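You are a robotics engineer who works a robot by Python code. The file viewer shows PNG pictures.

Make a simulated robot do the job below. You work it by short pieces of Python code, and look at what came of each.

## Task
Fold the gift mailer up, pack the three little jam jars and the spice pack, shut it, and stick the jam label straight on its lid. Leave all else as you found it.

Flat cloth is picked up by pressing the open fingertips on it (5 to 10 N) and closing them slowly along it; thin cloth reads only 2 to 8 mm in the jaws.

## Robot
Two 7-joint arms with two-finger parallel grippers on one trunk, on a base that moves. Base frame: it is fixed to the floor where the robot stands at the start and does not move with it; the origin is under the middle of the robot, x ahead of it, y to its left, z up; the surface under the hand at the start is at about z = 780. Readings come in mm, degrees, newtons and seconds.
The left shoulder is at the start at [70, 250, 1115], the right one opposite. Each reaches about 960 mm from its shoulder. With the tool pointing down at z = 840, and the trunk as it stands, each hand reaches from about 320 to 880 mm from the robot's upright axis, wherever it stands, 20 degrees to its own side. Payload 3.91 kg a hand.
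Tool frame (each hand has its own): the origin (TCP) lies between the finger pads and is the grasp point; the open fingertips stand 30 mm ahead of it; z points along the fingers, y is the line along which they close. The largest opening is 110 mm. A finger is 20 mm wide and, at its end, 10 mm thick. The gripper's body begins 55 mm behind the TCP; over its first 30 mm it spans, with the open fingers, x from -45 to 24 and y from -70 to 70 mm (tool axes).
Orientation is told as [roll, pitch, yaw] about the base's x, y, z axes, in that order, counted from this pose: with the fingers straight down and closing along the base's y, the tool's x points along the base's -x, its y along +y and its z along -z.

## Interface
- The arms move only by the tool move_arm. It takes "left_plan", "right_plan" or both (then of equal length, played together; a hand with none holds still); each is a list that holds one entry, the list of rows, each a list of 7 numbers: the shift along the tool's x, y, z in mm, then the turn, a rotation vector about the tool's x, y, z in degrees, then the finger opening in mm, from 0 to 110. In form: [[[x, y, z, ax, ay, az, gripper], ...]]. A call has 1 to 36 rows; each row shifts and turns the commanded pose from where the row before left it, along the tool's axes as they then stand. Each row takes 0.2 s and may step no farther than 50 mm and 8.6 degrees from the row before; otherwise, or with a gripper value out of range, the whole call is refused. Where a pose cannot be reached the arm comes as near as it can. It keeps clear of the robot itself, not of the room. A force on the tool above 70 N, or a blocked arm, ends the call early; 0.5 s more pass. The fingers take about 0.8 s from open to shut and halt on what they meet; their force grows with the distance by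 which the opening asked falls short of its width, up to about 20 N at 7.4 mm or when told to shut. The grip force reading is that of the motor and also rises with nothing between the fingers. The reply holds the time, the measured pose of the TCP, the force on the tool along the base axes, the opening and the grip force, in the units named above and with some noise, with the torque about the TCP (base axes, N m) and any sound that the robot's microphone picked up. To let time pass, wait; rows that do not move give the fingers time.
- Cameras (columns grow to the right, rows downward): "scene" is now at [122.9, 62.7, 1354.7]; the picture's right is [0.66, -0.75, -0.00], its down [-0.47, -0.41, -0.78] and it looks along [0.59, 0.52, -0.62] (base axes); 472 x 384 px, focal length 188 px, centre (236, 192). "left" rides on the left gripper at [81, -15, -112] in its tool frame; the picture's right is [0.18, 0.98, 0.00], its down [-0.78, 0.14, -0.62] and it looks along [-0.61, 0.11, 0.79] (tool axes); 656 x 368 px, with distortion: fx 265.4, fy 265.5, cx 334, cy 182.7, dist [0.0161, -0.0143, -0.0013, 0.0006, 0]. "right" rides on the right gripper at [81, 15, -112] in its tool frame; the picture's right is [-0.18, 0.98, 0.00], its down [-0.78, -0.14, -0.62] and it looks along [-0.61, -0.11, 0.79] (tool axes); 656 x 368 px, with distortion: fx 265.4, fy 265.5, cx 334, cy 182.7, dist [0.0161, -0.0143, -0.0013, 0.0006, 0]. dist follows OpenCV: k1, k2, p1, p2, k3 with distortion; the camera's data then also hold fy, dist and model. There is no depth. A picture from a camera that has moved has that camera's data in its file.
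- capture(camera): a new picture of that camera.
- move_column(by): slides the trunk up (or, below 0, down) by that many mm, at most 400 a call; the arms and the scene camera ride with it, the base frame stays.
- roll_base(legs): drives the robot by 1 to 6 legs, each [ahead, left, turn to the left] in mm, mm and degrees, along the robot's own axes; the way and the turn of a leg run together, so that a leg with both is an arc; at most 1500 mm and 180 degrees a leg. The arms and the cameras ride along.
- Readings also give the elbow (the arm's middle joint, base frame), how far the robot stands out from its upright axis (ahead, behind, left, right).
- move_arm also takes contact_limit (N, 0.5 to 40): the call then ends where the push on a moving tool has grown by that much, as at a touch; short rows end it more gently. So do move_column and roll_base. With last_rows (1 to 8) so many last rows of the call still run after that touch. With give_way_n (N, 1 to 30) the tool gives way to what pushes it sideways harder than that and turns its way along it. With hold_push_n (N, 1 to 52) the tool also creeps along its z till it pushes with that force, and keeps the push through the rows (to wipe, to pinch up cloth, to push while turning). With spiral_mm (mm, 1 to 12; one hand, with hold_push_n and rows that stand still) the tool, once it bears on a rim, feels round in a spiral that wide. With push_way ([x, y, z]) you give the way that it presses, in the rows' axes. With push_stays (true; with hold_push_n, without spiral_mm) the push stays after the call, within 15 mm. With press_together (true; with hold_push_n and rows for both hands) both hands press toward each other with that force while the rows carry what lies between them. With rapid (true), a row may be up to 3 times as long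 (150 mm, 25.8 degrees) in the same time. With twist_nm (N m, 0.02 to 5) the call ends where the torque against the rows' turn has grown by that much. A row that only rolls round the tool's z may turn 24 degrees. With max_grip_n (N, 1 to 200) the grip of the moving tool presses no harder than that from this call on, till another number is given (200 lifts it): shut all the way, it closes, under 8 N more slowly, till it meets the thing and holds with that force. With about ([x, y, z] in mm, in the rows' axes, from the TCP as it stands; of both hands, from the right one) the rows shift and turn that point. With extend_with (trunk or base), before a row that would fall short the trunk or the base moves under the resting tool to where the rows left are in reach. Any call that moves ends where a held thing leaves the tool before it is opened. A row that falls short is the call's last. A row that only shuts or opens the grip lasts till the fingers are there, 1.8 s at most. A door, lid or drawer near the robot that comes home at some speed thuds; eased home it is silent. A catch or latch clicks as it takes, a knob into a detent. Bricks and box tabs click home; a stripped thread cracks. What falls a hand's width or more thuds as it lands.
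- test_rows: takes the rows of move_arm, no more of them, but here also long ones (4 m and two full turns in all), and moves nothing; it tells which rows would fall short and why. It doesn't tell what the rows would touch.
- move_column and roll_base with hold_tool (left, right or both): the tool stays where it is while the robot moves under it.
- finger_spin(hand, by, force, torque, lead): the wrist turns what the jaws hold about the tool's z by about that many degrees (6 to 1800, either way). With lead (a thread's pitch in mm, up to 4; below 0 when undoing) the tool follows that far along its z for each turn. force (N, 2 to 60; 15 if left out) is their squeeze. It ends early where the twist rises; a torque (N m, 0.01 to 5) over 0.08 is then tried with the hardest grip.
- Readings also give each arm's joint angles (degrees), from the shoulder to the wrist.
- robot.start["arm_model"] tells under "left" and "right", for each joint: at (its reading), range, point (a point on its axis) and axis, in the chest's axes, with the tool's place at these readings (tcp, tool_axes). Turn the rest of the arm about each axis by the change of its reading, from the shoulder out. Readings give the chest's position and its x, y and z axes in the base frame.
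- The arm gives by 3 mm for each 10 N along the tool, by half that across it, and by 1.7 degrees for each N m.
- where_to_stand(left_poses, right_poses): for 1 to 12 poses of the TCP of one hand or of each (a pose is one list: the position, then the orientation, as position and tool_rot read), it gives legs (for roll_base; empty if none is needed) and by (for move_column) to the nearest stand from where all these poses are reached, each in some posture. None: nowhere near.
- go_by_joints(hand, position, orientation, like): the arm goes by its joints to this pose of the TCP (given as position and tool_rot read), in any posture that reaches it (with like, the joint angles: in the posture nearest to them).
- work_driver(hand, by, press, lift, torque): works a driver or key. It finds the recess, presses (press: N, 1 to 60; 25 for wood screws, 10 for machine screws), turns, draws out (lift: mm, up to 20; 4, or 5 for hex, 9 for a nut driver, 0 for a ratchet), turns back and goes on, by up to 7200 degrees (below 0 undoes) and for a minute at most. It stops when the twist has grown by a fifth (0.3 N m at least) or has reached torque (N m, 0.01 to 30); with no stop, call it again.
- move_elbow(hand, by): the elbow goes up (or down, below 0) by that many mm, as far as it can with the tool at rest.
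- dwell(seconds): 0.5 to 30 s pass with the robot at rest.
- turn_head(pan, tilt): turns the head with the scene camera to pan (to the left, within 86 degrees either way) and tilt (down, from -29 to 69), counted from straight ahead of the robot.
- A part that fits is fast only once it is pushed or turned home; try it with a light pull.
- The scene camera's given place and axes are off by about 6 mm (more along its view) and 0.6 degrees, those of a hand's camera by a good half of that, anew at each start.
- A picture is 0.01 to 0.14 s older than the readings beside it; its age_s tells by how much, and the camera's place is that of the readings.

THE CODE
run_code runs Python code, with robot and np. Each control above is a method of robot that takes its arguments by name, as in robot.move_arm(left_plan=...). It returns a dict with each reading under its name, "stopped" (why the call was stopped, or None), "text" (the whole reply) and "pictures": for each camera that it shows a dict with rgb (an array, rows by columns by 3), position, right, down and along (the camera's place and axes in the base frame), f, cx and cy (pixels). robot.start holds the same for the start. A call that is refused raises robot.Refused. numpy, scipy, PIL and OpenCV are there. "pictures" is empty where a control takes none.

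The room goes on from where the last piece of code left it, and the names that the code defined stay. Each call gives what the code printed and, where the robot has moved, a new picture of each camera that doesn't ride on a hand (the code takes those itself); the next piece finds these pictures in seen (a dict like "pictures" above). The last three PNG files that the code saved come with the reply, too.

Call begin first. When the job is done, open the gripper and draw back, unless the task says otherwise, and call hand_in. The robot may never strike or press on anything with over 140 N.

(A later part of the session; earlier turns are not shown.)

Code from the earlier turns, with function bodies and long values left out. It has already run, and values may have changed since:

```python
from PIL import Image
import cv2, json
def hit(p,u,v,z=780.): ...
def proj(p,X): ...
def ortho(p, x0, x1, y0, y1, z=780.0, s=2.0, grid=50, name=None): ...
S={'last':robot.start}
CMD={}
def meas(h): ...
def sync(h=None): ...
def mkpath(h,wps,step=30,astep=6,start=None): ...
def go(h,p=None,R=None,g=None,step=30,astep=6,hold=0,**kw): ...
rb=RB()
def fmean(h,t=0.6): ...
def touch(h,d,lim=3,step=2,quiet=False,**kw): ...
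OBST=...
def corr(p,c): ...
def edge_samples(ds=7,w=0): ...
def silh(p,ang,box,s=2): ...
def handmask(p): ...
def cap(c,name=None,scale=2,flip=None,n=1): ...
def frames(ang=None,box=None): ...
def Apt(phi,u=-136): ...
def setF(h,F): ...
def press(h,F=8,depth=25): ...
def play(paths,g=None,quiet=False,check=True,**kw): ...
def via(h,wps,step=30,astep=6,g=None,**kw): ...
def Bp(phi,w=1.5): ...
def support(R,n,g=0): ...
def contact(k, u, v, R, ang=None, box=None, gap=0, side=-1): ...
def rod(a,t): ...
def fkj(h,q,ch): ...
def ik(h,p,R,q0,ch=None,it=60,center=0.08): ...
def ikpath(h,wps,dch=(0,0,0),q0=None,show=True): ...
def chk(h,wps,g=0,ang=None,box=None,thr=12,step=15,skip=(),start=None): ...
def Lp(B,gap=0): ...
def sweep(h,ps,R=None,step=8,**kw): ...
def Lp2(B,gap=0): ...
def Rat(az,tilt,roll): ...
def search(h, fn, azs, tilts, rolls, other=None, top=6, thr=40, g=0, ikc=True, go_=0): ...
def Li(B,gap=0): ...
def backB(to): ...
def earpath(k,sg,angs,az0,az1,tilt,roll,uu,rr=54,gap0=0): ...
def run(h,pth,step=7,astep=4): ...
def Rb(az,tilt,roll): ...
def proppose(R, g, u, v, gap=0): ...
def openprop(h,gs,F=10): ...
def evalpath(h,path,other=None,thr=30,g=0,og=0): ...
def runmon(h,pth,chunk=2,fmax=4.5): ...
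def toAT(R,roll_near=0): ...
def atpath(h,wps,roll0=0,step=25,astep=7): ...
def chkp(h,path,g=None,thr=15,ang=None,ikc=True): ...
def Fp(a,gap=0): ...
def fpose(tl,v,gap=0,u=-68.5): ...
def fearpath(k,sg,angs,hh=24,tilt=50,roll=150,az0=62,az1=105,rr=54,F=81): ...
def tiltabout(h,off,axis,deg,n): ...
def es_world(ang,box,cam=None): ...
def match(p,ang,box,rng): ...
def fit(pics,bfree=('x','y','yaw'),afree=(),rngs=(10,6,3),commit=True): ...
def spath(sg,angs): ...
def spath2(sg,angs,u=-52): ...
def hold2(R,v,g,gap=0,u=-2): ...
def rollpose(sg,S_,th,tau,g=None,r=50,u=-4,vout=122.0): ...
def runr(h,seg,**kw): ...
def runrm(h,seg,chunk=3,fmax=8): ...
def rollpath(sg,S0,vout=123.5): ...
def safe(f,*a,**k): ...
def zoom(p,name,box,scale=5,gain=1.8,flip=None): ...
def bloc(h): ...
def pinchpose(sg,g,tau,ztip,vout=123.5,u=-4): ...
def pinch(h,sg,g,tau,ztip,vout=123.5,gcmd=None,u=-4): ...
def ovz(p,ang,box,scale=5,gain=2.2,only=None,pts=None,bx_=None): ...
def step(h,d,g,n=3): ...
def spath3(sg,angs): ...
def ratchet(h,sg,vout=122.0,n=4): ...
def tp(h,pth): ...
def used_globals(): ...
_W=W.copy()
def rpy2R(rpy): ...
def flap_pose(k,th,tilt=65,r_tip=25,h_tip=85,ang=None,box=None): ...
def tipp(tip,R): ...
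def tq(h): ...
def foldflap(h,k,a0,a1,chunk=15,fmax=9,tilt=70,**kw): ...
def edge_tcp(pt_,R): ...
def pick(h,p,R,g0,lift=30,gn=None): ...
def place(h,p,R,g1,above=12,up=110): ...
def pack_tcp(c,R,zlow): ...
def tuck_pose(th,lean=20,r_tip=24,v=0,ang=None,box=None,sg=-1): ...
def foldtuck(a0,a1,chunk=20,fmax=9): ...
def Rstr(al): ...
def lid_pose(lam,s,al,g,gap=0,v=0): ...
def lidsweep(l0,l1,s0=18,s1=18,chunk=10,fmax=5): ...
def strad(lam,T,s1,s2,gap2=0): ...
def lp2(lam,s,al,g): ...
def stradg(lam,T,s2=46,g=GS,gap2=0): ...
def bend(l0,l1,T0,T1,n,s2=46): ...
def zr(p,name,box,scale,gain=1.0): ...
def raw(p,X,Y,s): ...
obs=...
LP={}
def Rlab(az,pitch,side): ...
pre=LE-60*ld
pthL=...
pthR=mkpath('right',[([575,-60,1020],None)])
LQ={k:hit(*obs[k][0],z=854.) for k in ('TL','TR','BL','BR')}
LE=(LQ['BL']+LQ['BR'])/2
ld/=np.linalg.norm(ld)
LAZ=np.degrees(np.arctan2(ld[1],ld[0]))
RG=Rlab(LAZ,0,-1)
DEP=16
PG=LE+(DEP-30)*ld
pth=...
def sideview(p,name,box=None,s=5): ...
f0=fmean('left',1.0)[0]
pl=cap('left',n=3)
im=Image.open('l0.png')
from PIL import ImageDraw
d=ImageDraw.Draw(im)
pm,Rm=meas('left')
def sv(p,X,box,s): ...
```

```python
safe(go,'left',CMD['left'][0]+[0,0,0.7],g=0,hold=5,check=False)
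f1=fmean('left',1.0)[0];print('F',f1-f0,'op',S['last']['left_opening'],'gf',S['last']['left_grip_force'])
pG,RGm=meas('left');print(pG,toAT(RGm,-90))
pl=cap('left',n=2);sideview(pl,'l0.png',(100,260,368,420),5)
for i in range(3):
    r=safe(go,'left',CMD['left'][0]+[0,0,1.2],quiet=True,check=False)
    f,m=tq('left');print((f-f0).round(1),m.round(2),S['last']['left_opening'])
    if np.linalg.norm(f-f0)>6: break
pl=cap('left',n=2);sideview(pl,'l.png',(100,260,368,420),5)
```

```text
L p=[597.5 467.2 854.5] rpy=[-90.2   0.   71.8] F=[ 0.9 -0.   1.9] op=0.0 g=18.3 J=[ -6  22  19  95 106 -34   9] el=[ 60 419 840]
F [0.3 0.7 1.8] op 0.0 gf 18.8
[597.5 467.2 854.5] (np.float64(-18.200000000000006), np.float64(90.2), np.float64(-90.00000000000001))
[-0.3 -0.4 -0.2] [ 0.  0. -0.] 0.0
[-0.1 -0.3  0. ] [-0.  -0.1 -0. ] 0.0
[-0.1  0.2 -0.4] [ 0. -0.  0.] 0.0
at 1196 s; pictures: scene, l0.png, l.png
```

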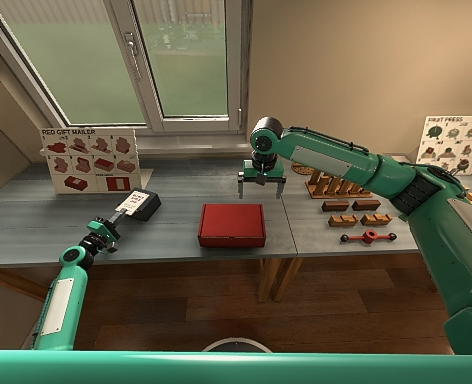

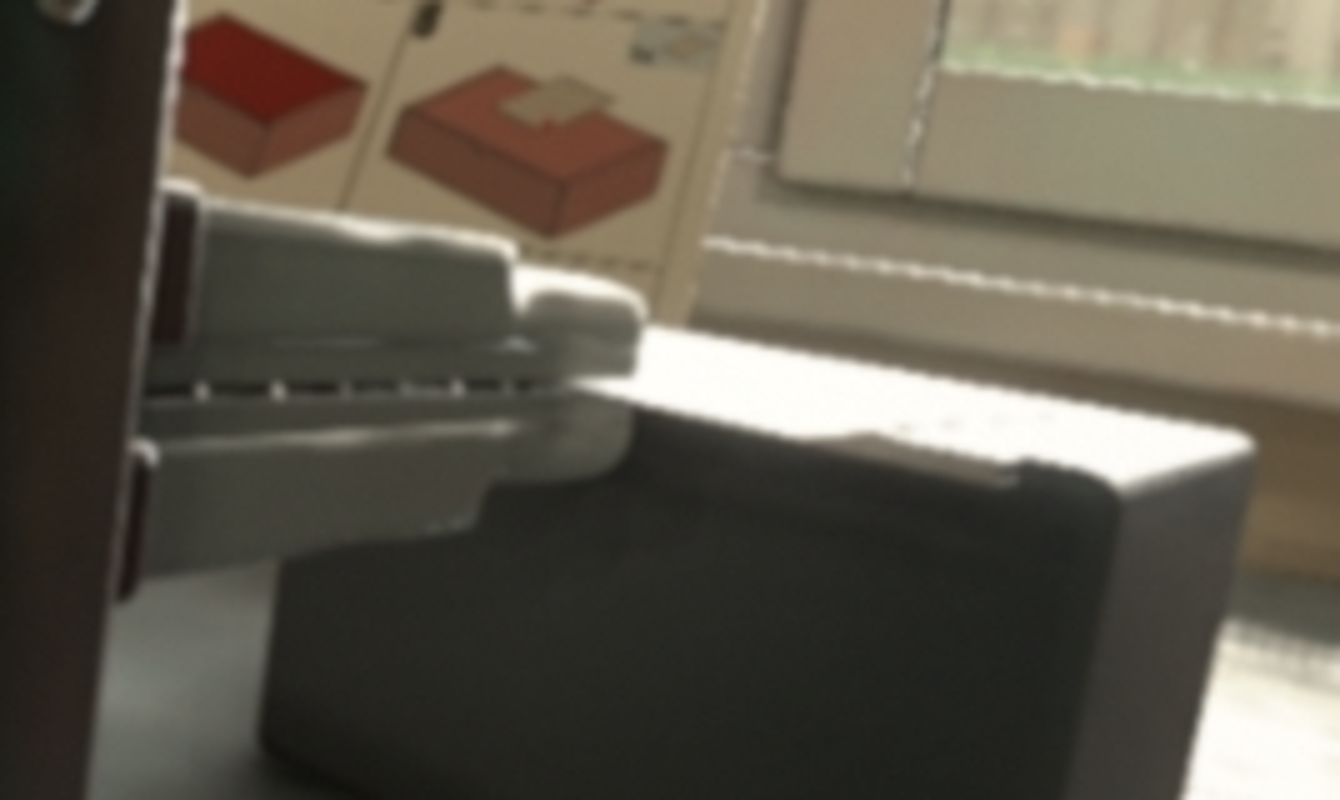

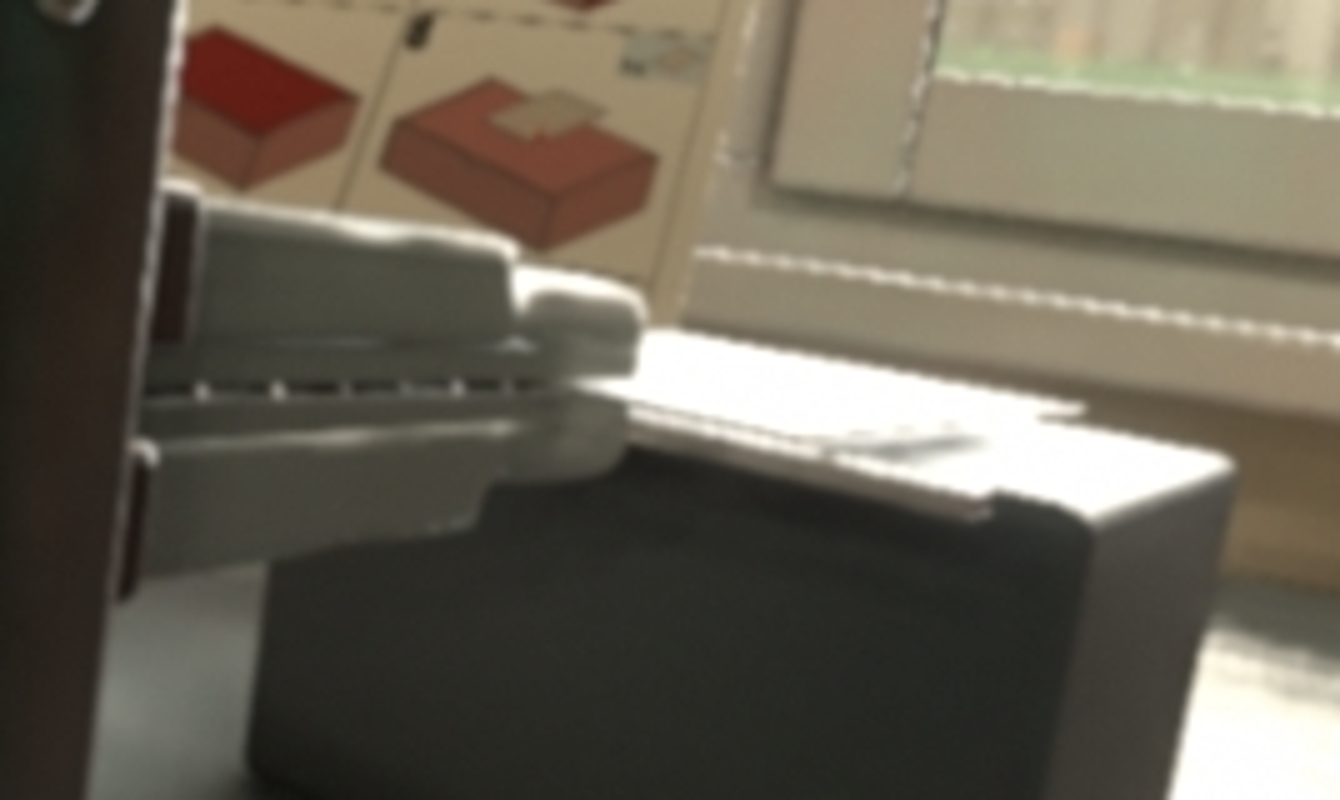

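```python
p_,R_=CMD['left']
pth=mkpath('left',[(p_+[0,0,35],None),(p_-50*ld+[0,0,45],None),([500,300,900],Rlab(-5,0,-1)),([512,120,900],Rlab(0,0,-1)),([514.5,11.5,897],Rlab(0,0,-1))],step=18,astep=4)
chkp('left',pth,0,25,ikc=False)
safe(play,{'left':pth},check=True)
safe(go,'right',[590,11,1010],Rat(0,0,0),step=15);sync()
RV=cap('right','r.png',n=4);pl=cap('left',n=2);sideview(pl,'l.png',(60,220,368,460),4)
print(meas('left')[0],toAT(meas('left')[1],-90))
a=ortho(RV,490,690,-110,180,z=meas('left')[0][2],s=5,grid=20,name='o.png')
```

```text
chk left {'f+/disp': 14, 'f-/disp': 22, 'hand': 86, 'f+/F': 23, 'f+/lid': 25, 'f+/T': 25}
L p=[512.9  11.2 899.1] rpy=[-89.9  -0.   90. ] F=[-0.1 -0.8  0.4] op=0.0 g=18.3 J=[  0   6 -49 112 108  52 -22] el=[ 91 289 806]
R p=[ 589.9   10.6 1008.4] rpy=[-0.2  0.3 -0.2] F=[ 0.5  0.1 -1. ] op=109.9 g=0.0 J=[  80   16  -78   92   80 -100   74] el=[ 464 -333 1143]
[512.9  11.5 898.9] (np.float64(-6.361119051462936e-15), np.float64(89.9), np.float64(-90.0))
at 1206 s; pictures: scene, r.png, l.png, o.png
```

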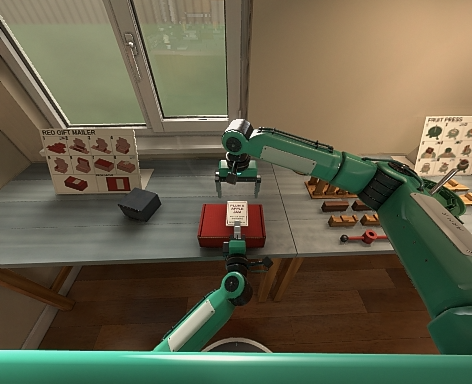

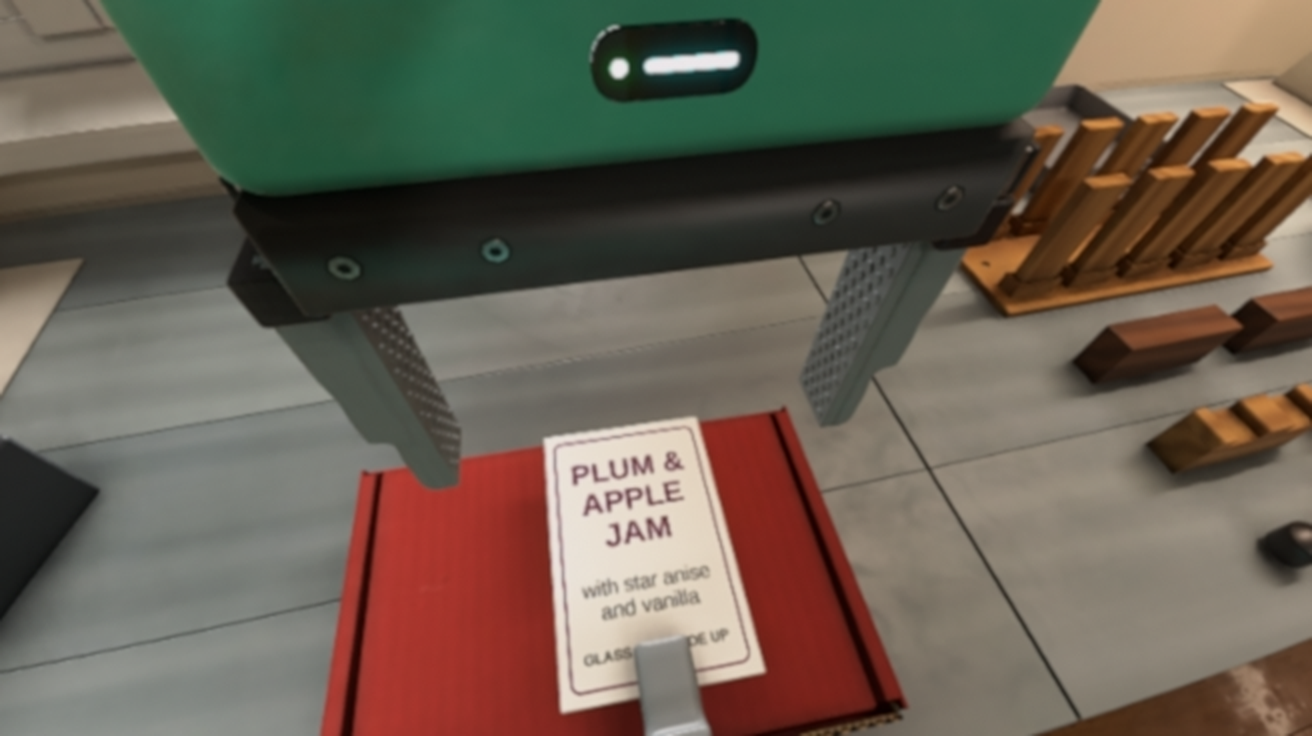

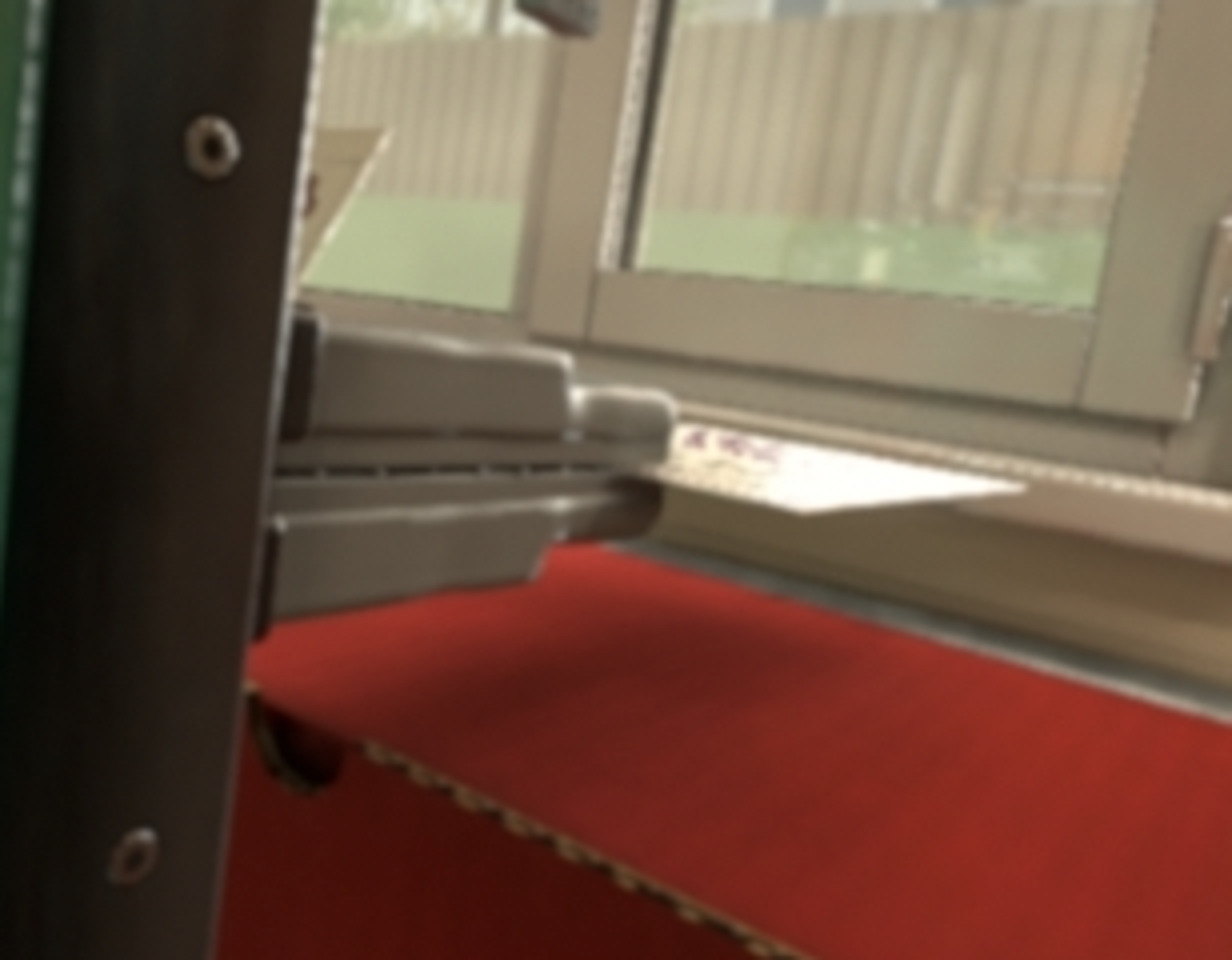

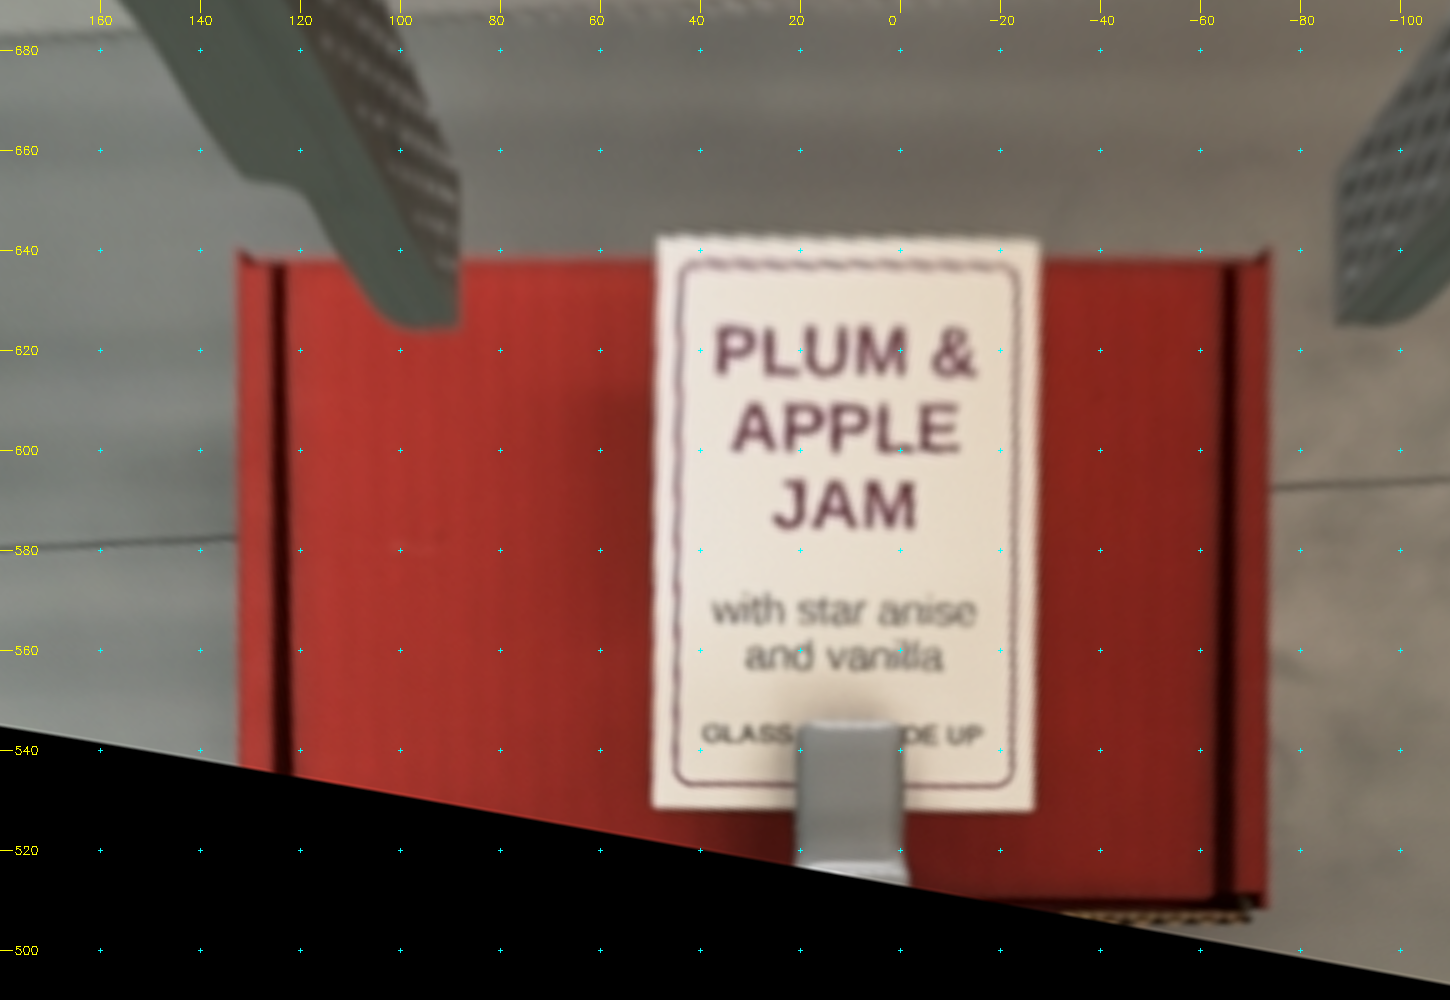

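```python
RLb=Rlab(0.5,8,-1)
FAR=np.array([642.7,11.4,858.9])
def lab_tcp(far,R): return far-R@np.array([0.6,0,129.4])
print(lab_tcp(FAR,RLb))
safe(go,'left',lab_tcp(FAR+[0,0,18],RLb),RLb,step=5,astep=2,quiet=True);sync('left')
safe(go,'left',lab_tcp(FAR+[0,0,4],RLb),RLb,step=3,contact_limit=2)
def labpts():
    p_,R_=meas('left');return {k:p_+R_@np.array([0.6+a,0,b]) for k,a,b in (('FR',38.2,129.4),('FL',-38.2,129.4),('NR',38.2,15.1),('NL',-38.2,15.1))}
print(labpts())
safe(go,'right',[610,11,985],Rat(0,0,0),step=15)
RV=cap('right',n=4);pl=cap('left',n=3);sideview(pl,'l.png',(130,280,368,420),6)
a=ortho(RV,490,690,-110,180,z=858.5,s=5,grid=20,name='o.png')
```

```text
[514.6  10.9 876.9]
L p=[514.1  11.9 880.8] rpy=[-81.8  -0.1  90.4] F=[-0.4  0.5 -0.9] op=0.0 g=17.9 J=[ -1   4 -48 113 117  55 -30] el=[ 85 276 803]
{'FR': array([642.4, -25.9, 862.3]), 'FL': array([641.9,  50.5, 862.4]), 'NR': array([529.3, -26.8, 878.6]), 'NL': array([528.8,  49.6, 878.7])}
R p=[609.4  10.9 987.2] rpy=[ 0.4 -0.3  0.5] F=[-0.2 -0.4 -0.3] op=109.9 g=0.1 J=[ 78  16 -79  88  78 -97  70] el=[ 462 -329 1135]
at 1210 s; pictures: scene, l.png, o.png
```

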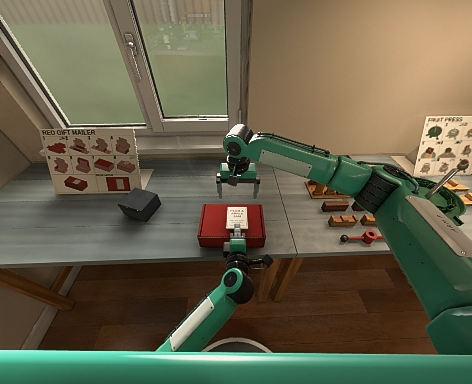

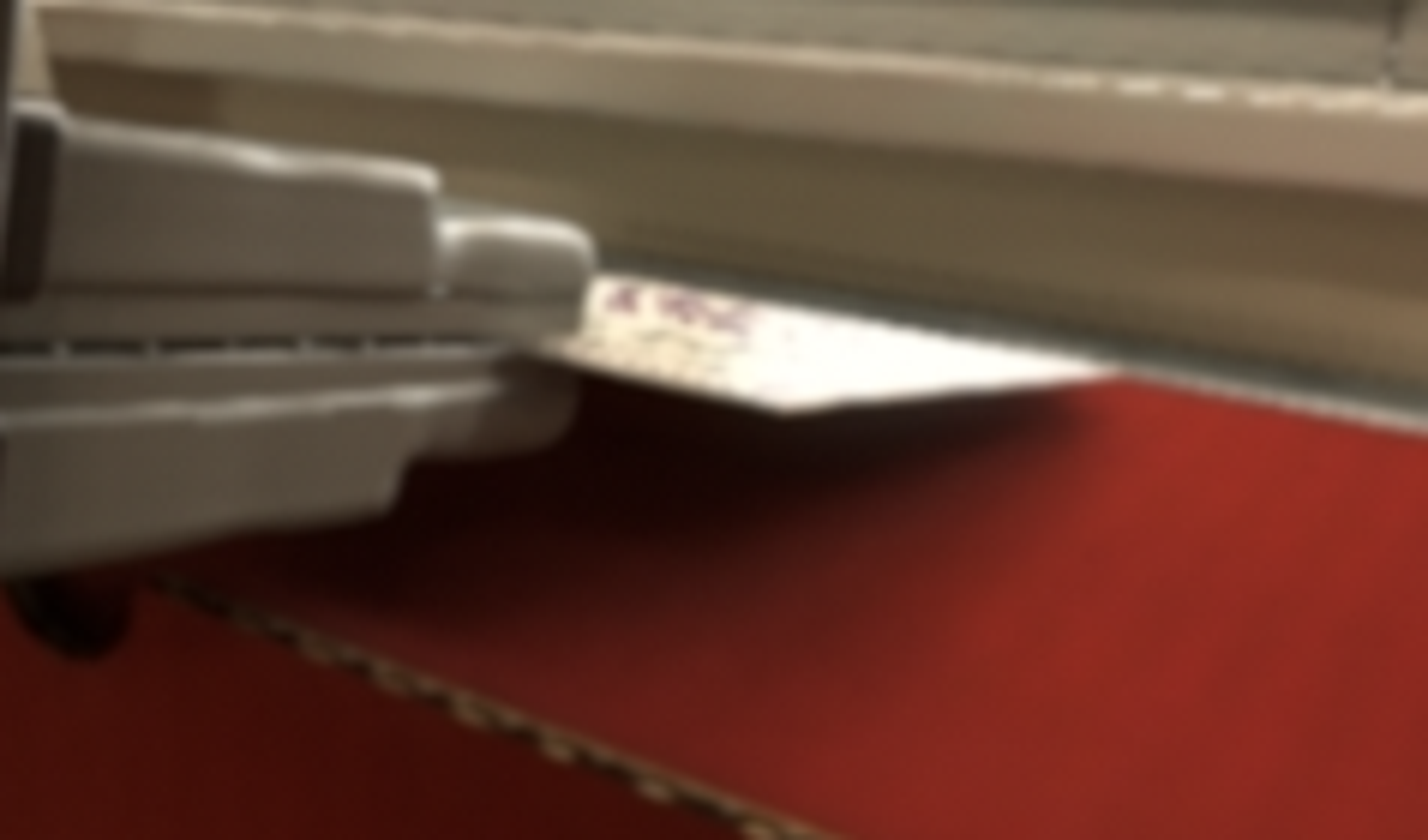

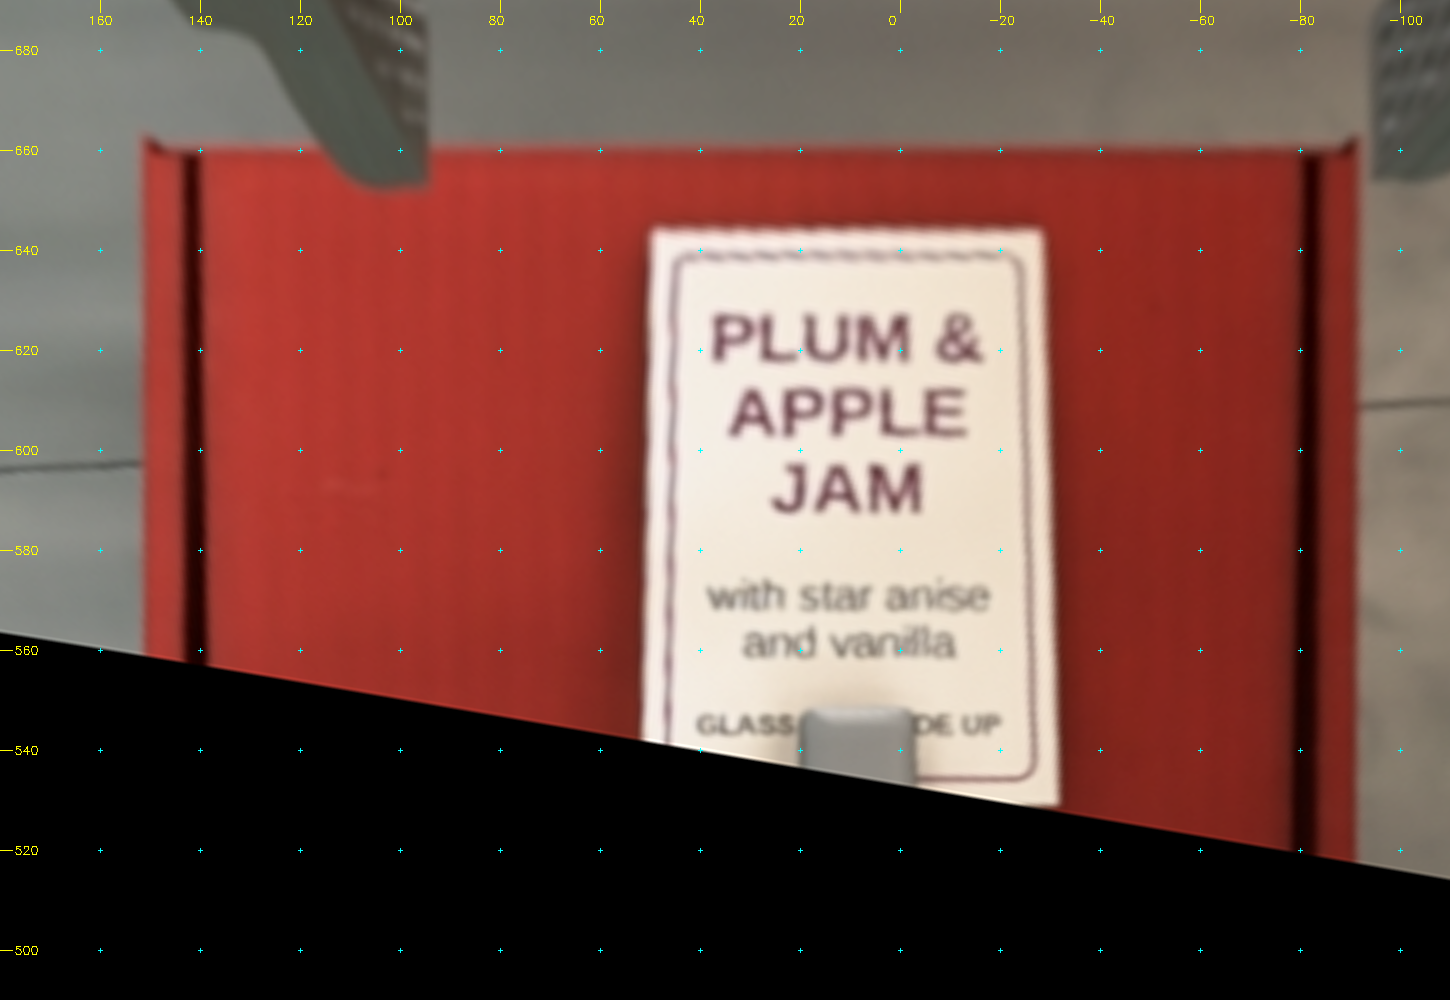

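```python
f0=np.mean([fmean('left',1.0)[0] for i in range(2)],0);ims=[]
for i in range(5):
    r=safe(go,'left',CMD['left'][0]+[0,0,-1.0],quiet=True,check=False)
    f,m=tq('left');pl=cap('left',n=2);ims.append(np.rot90(pl['rgb'],-1)[320:365,215:335])
    print(round(labpts()['FR'][2],1),(f-f0).round(1),m.round(3),S['last']['left_opening'],r['stopped'] if r else None)
    if (f-f0)[2]>0.8 or not r: break
im=np.vstack(ims);Image.fromarray(np.ascontiguousarray(im)).resize((im.shape[1]*7,im.shape[0]*7),Image.BICUBIC).save('l.png')
```

```text
860.3 [-0.2  0.1 -0.1] [ 0. -0. -0.] 0.0 None
859.5 [-0.6 -0.1 -0.5] [-0. -0. -0.] 0.0 None
859.1 [-0.1  0.3 -0.1] [-0. -0.  0.] 0.0 None
859.1 [ 0.1 -0.  -0.1] [ 0.  -0.   0.1] 0.0 None
856.4 [-0.6  0.4  0.9] [ 0.1 -0.1  0.1] 0.0 None
at 1217 s; pictures: scene, l.png
```

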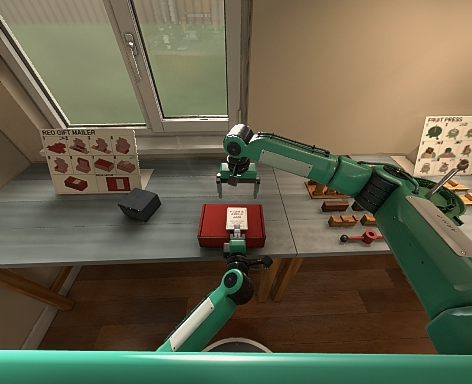

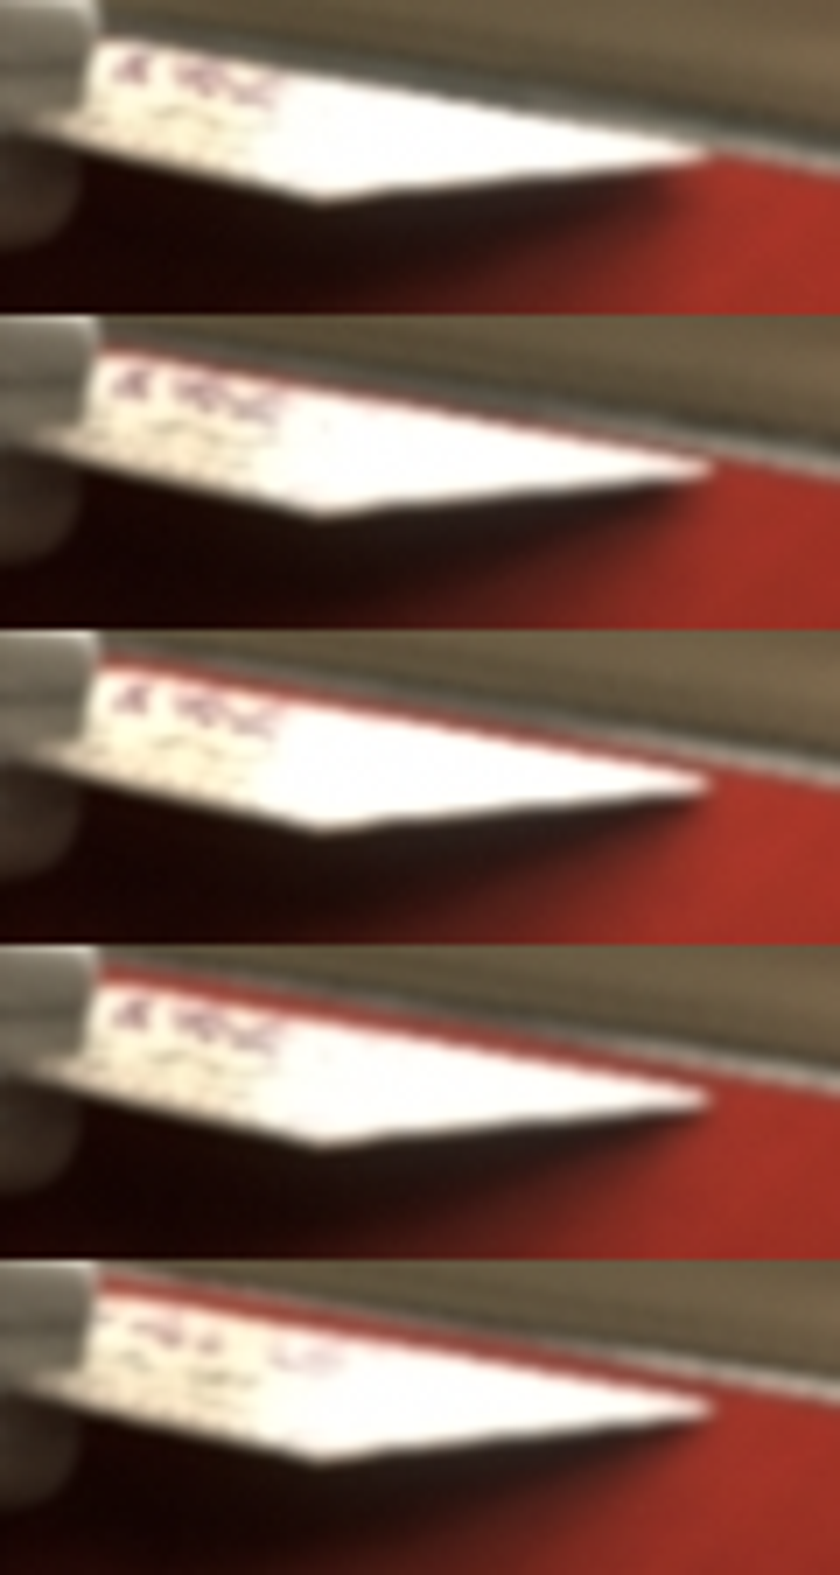

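```python
RV0=Rat(0,0,0)
pth=mkpath('right',[([641,11,930],RV0)],step=12)
chkp('right',pth+[(np.array([641,11,890.]),RV0)],40,1)
safe(play,{'right':pth},{'right':40});sync('right')
safe(go,'right',[641,11,896],RV0,step=8,quiet=True)
p_,f_,hit_=touch('right',[0,0,-12],lim=2.5,step=1.2)
print('tip z',p_[2]-30)
if hit_:
    safe(go,'right',CMD['right'][0]+[0,0,-2],quiet=True,check=False)
    print('R',fmean('right'),'L',fmean('left')[0]-f0)
pr=cap('right','r.png',n=2);pl=cap('left',n=3);sideview(pl,'l.png',(130,240,368,420),6)
```

```text
chk right {'hand': 85}
   ik worst 0.0 end [ 76  13 -88  78  77 -86  65] [ 462 -316 1112] min elbow z 1110
R p=[641.6  10.3 931.9] rpy=[ 0.4 -0.4  0.6] F=[ 0.4  0.2 -1. ] op=40.2 g=0.1 J=[ 75  14 -81  80  74 -92  64] el=[ 462 -316 1109]
STOPPED: stopped in row 8 (right hand): the force on the tool changed by as much as was asked; the 
touch right [641.8  12.1 889.3] F [0.3 0.3 0.5] hit
tip z 859.3
R (array([-0.3, -0.1,  3.6]), array([641.8,  12.1, 889.1])) L [-0.1  0.1  0.2]
at 1224 s; pictures: scene, r.png, l.png
```

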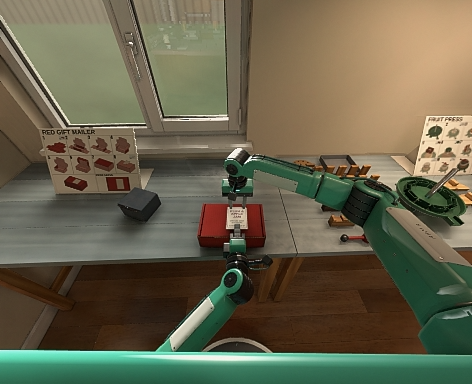

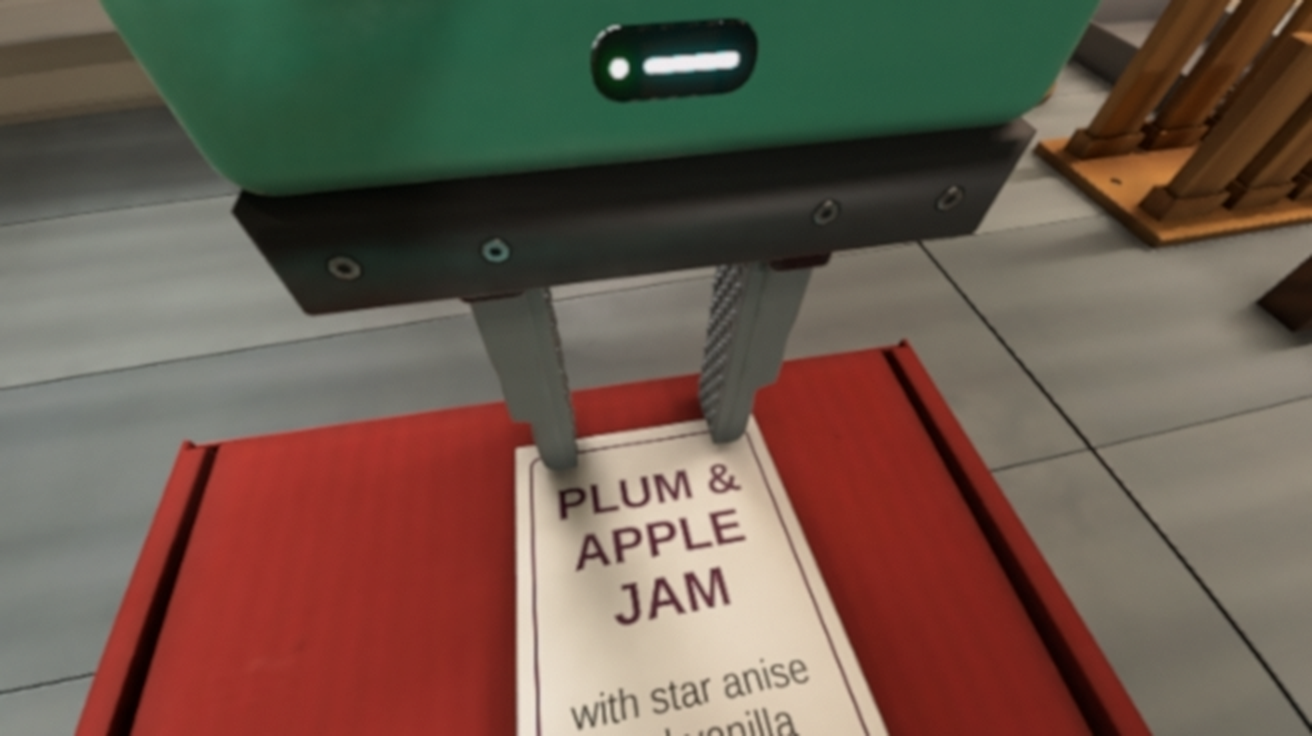

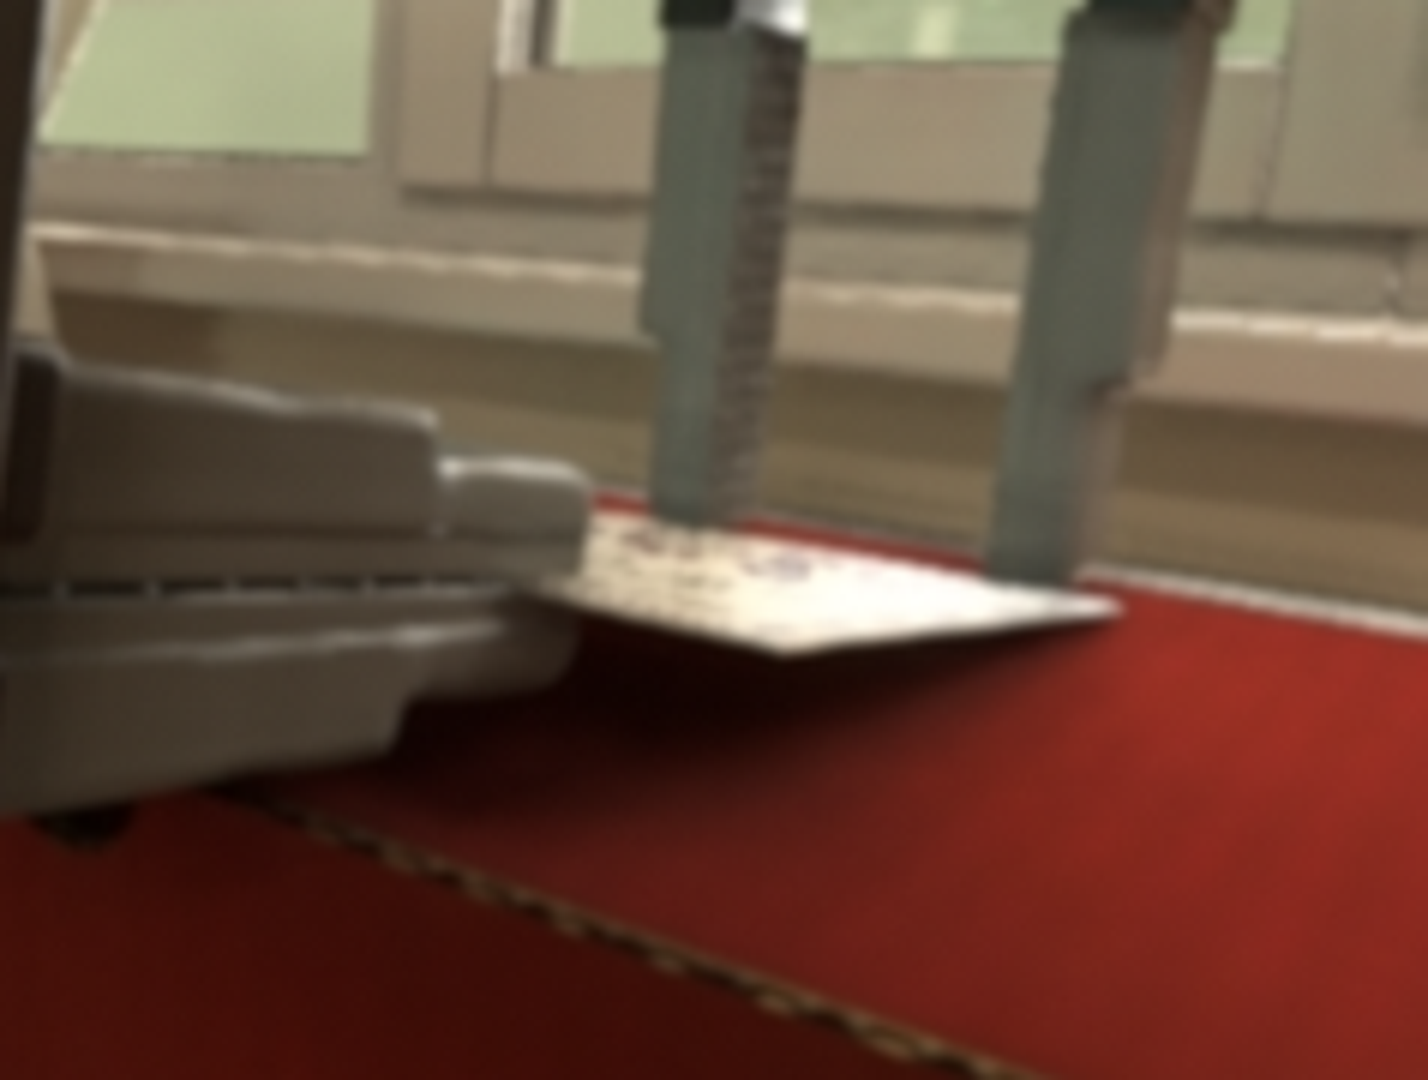

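```python
safe(go,'right',CMD['right'][0]+[0,0,-1.3],quiet=True,check=False);print(fmean('right'))
sync('left');p_,R_=CMD['left']
safe(go,'left',p_+[0,0,1.0],g=4.5,hold=3,check=False)
pl=cap('left',n=2);sideview(pl,'l0.png',(130,240,368,420),4)
p_,R_=CMD['left']
for d_ in (5,10,14,18,24,32):
    r=safe(go,'left',p_-d_*R_[:,2],step=2,quiet=True,check=False)
    r=rb.dwell(seconds=0.5);print(d_,'L',(_W.T@np.array(r['left_mean force'])-f0).round(1),'R',(_W.T@np.array(r['right_mean force'])).round(1))
pr=cap('right','r.png',n=2);pl=cap('left',n=3);sideview(pl,'l.png',(130,240,368,420),6)
```

```text
(array([-0.2,  0.1,  6.1]), array([641.7,  12.2, 889.1]))
L p=[516.   11.1 875.2] rpy=[-81.8   0.   90.5] F=[-0.   0.5 -0.6] op=4.0 g=0.1 J=[ -1   4 -48 113 117  55 -30] el=[ 86 279 806]
5 L [-0.1  0.  -0.7] R [-0.7 -2.1  7.4]
10 L [ 0.1  0.  -0.8] R [-0.4 -0.3  6.3]
14 L [-0.4  0.3 -0.8] R [-0.2 -0.5  6.6]
18 L [-0.2  0.5 -0.1] R [-0.9 -1.2  5. ]
24 L [-0.2  0.3 -0.1] R [-0.9 -0.3  5. ]
32 L [-0.   0.1 -0. ] R [-0.5 -0.6  4.9]
at 1234 s; pictures: scene, l0.png, r.png, l.png
```

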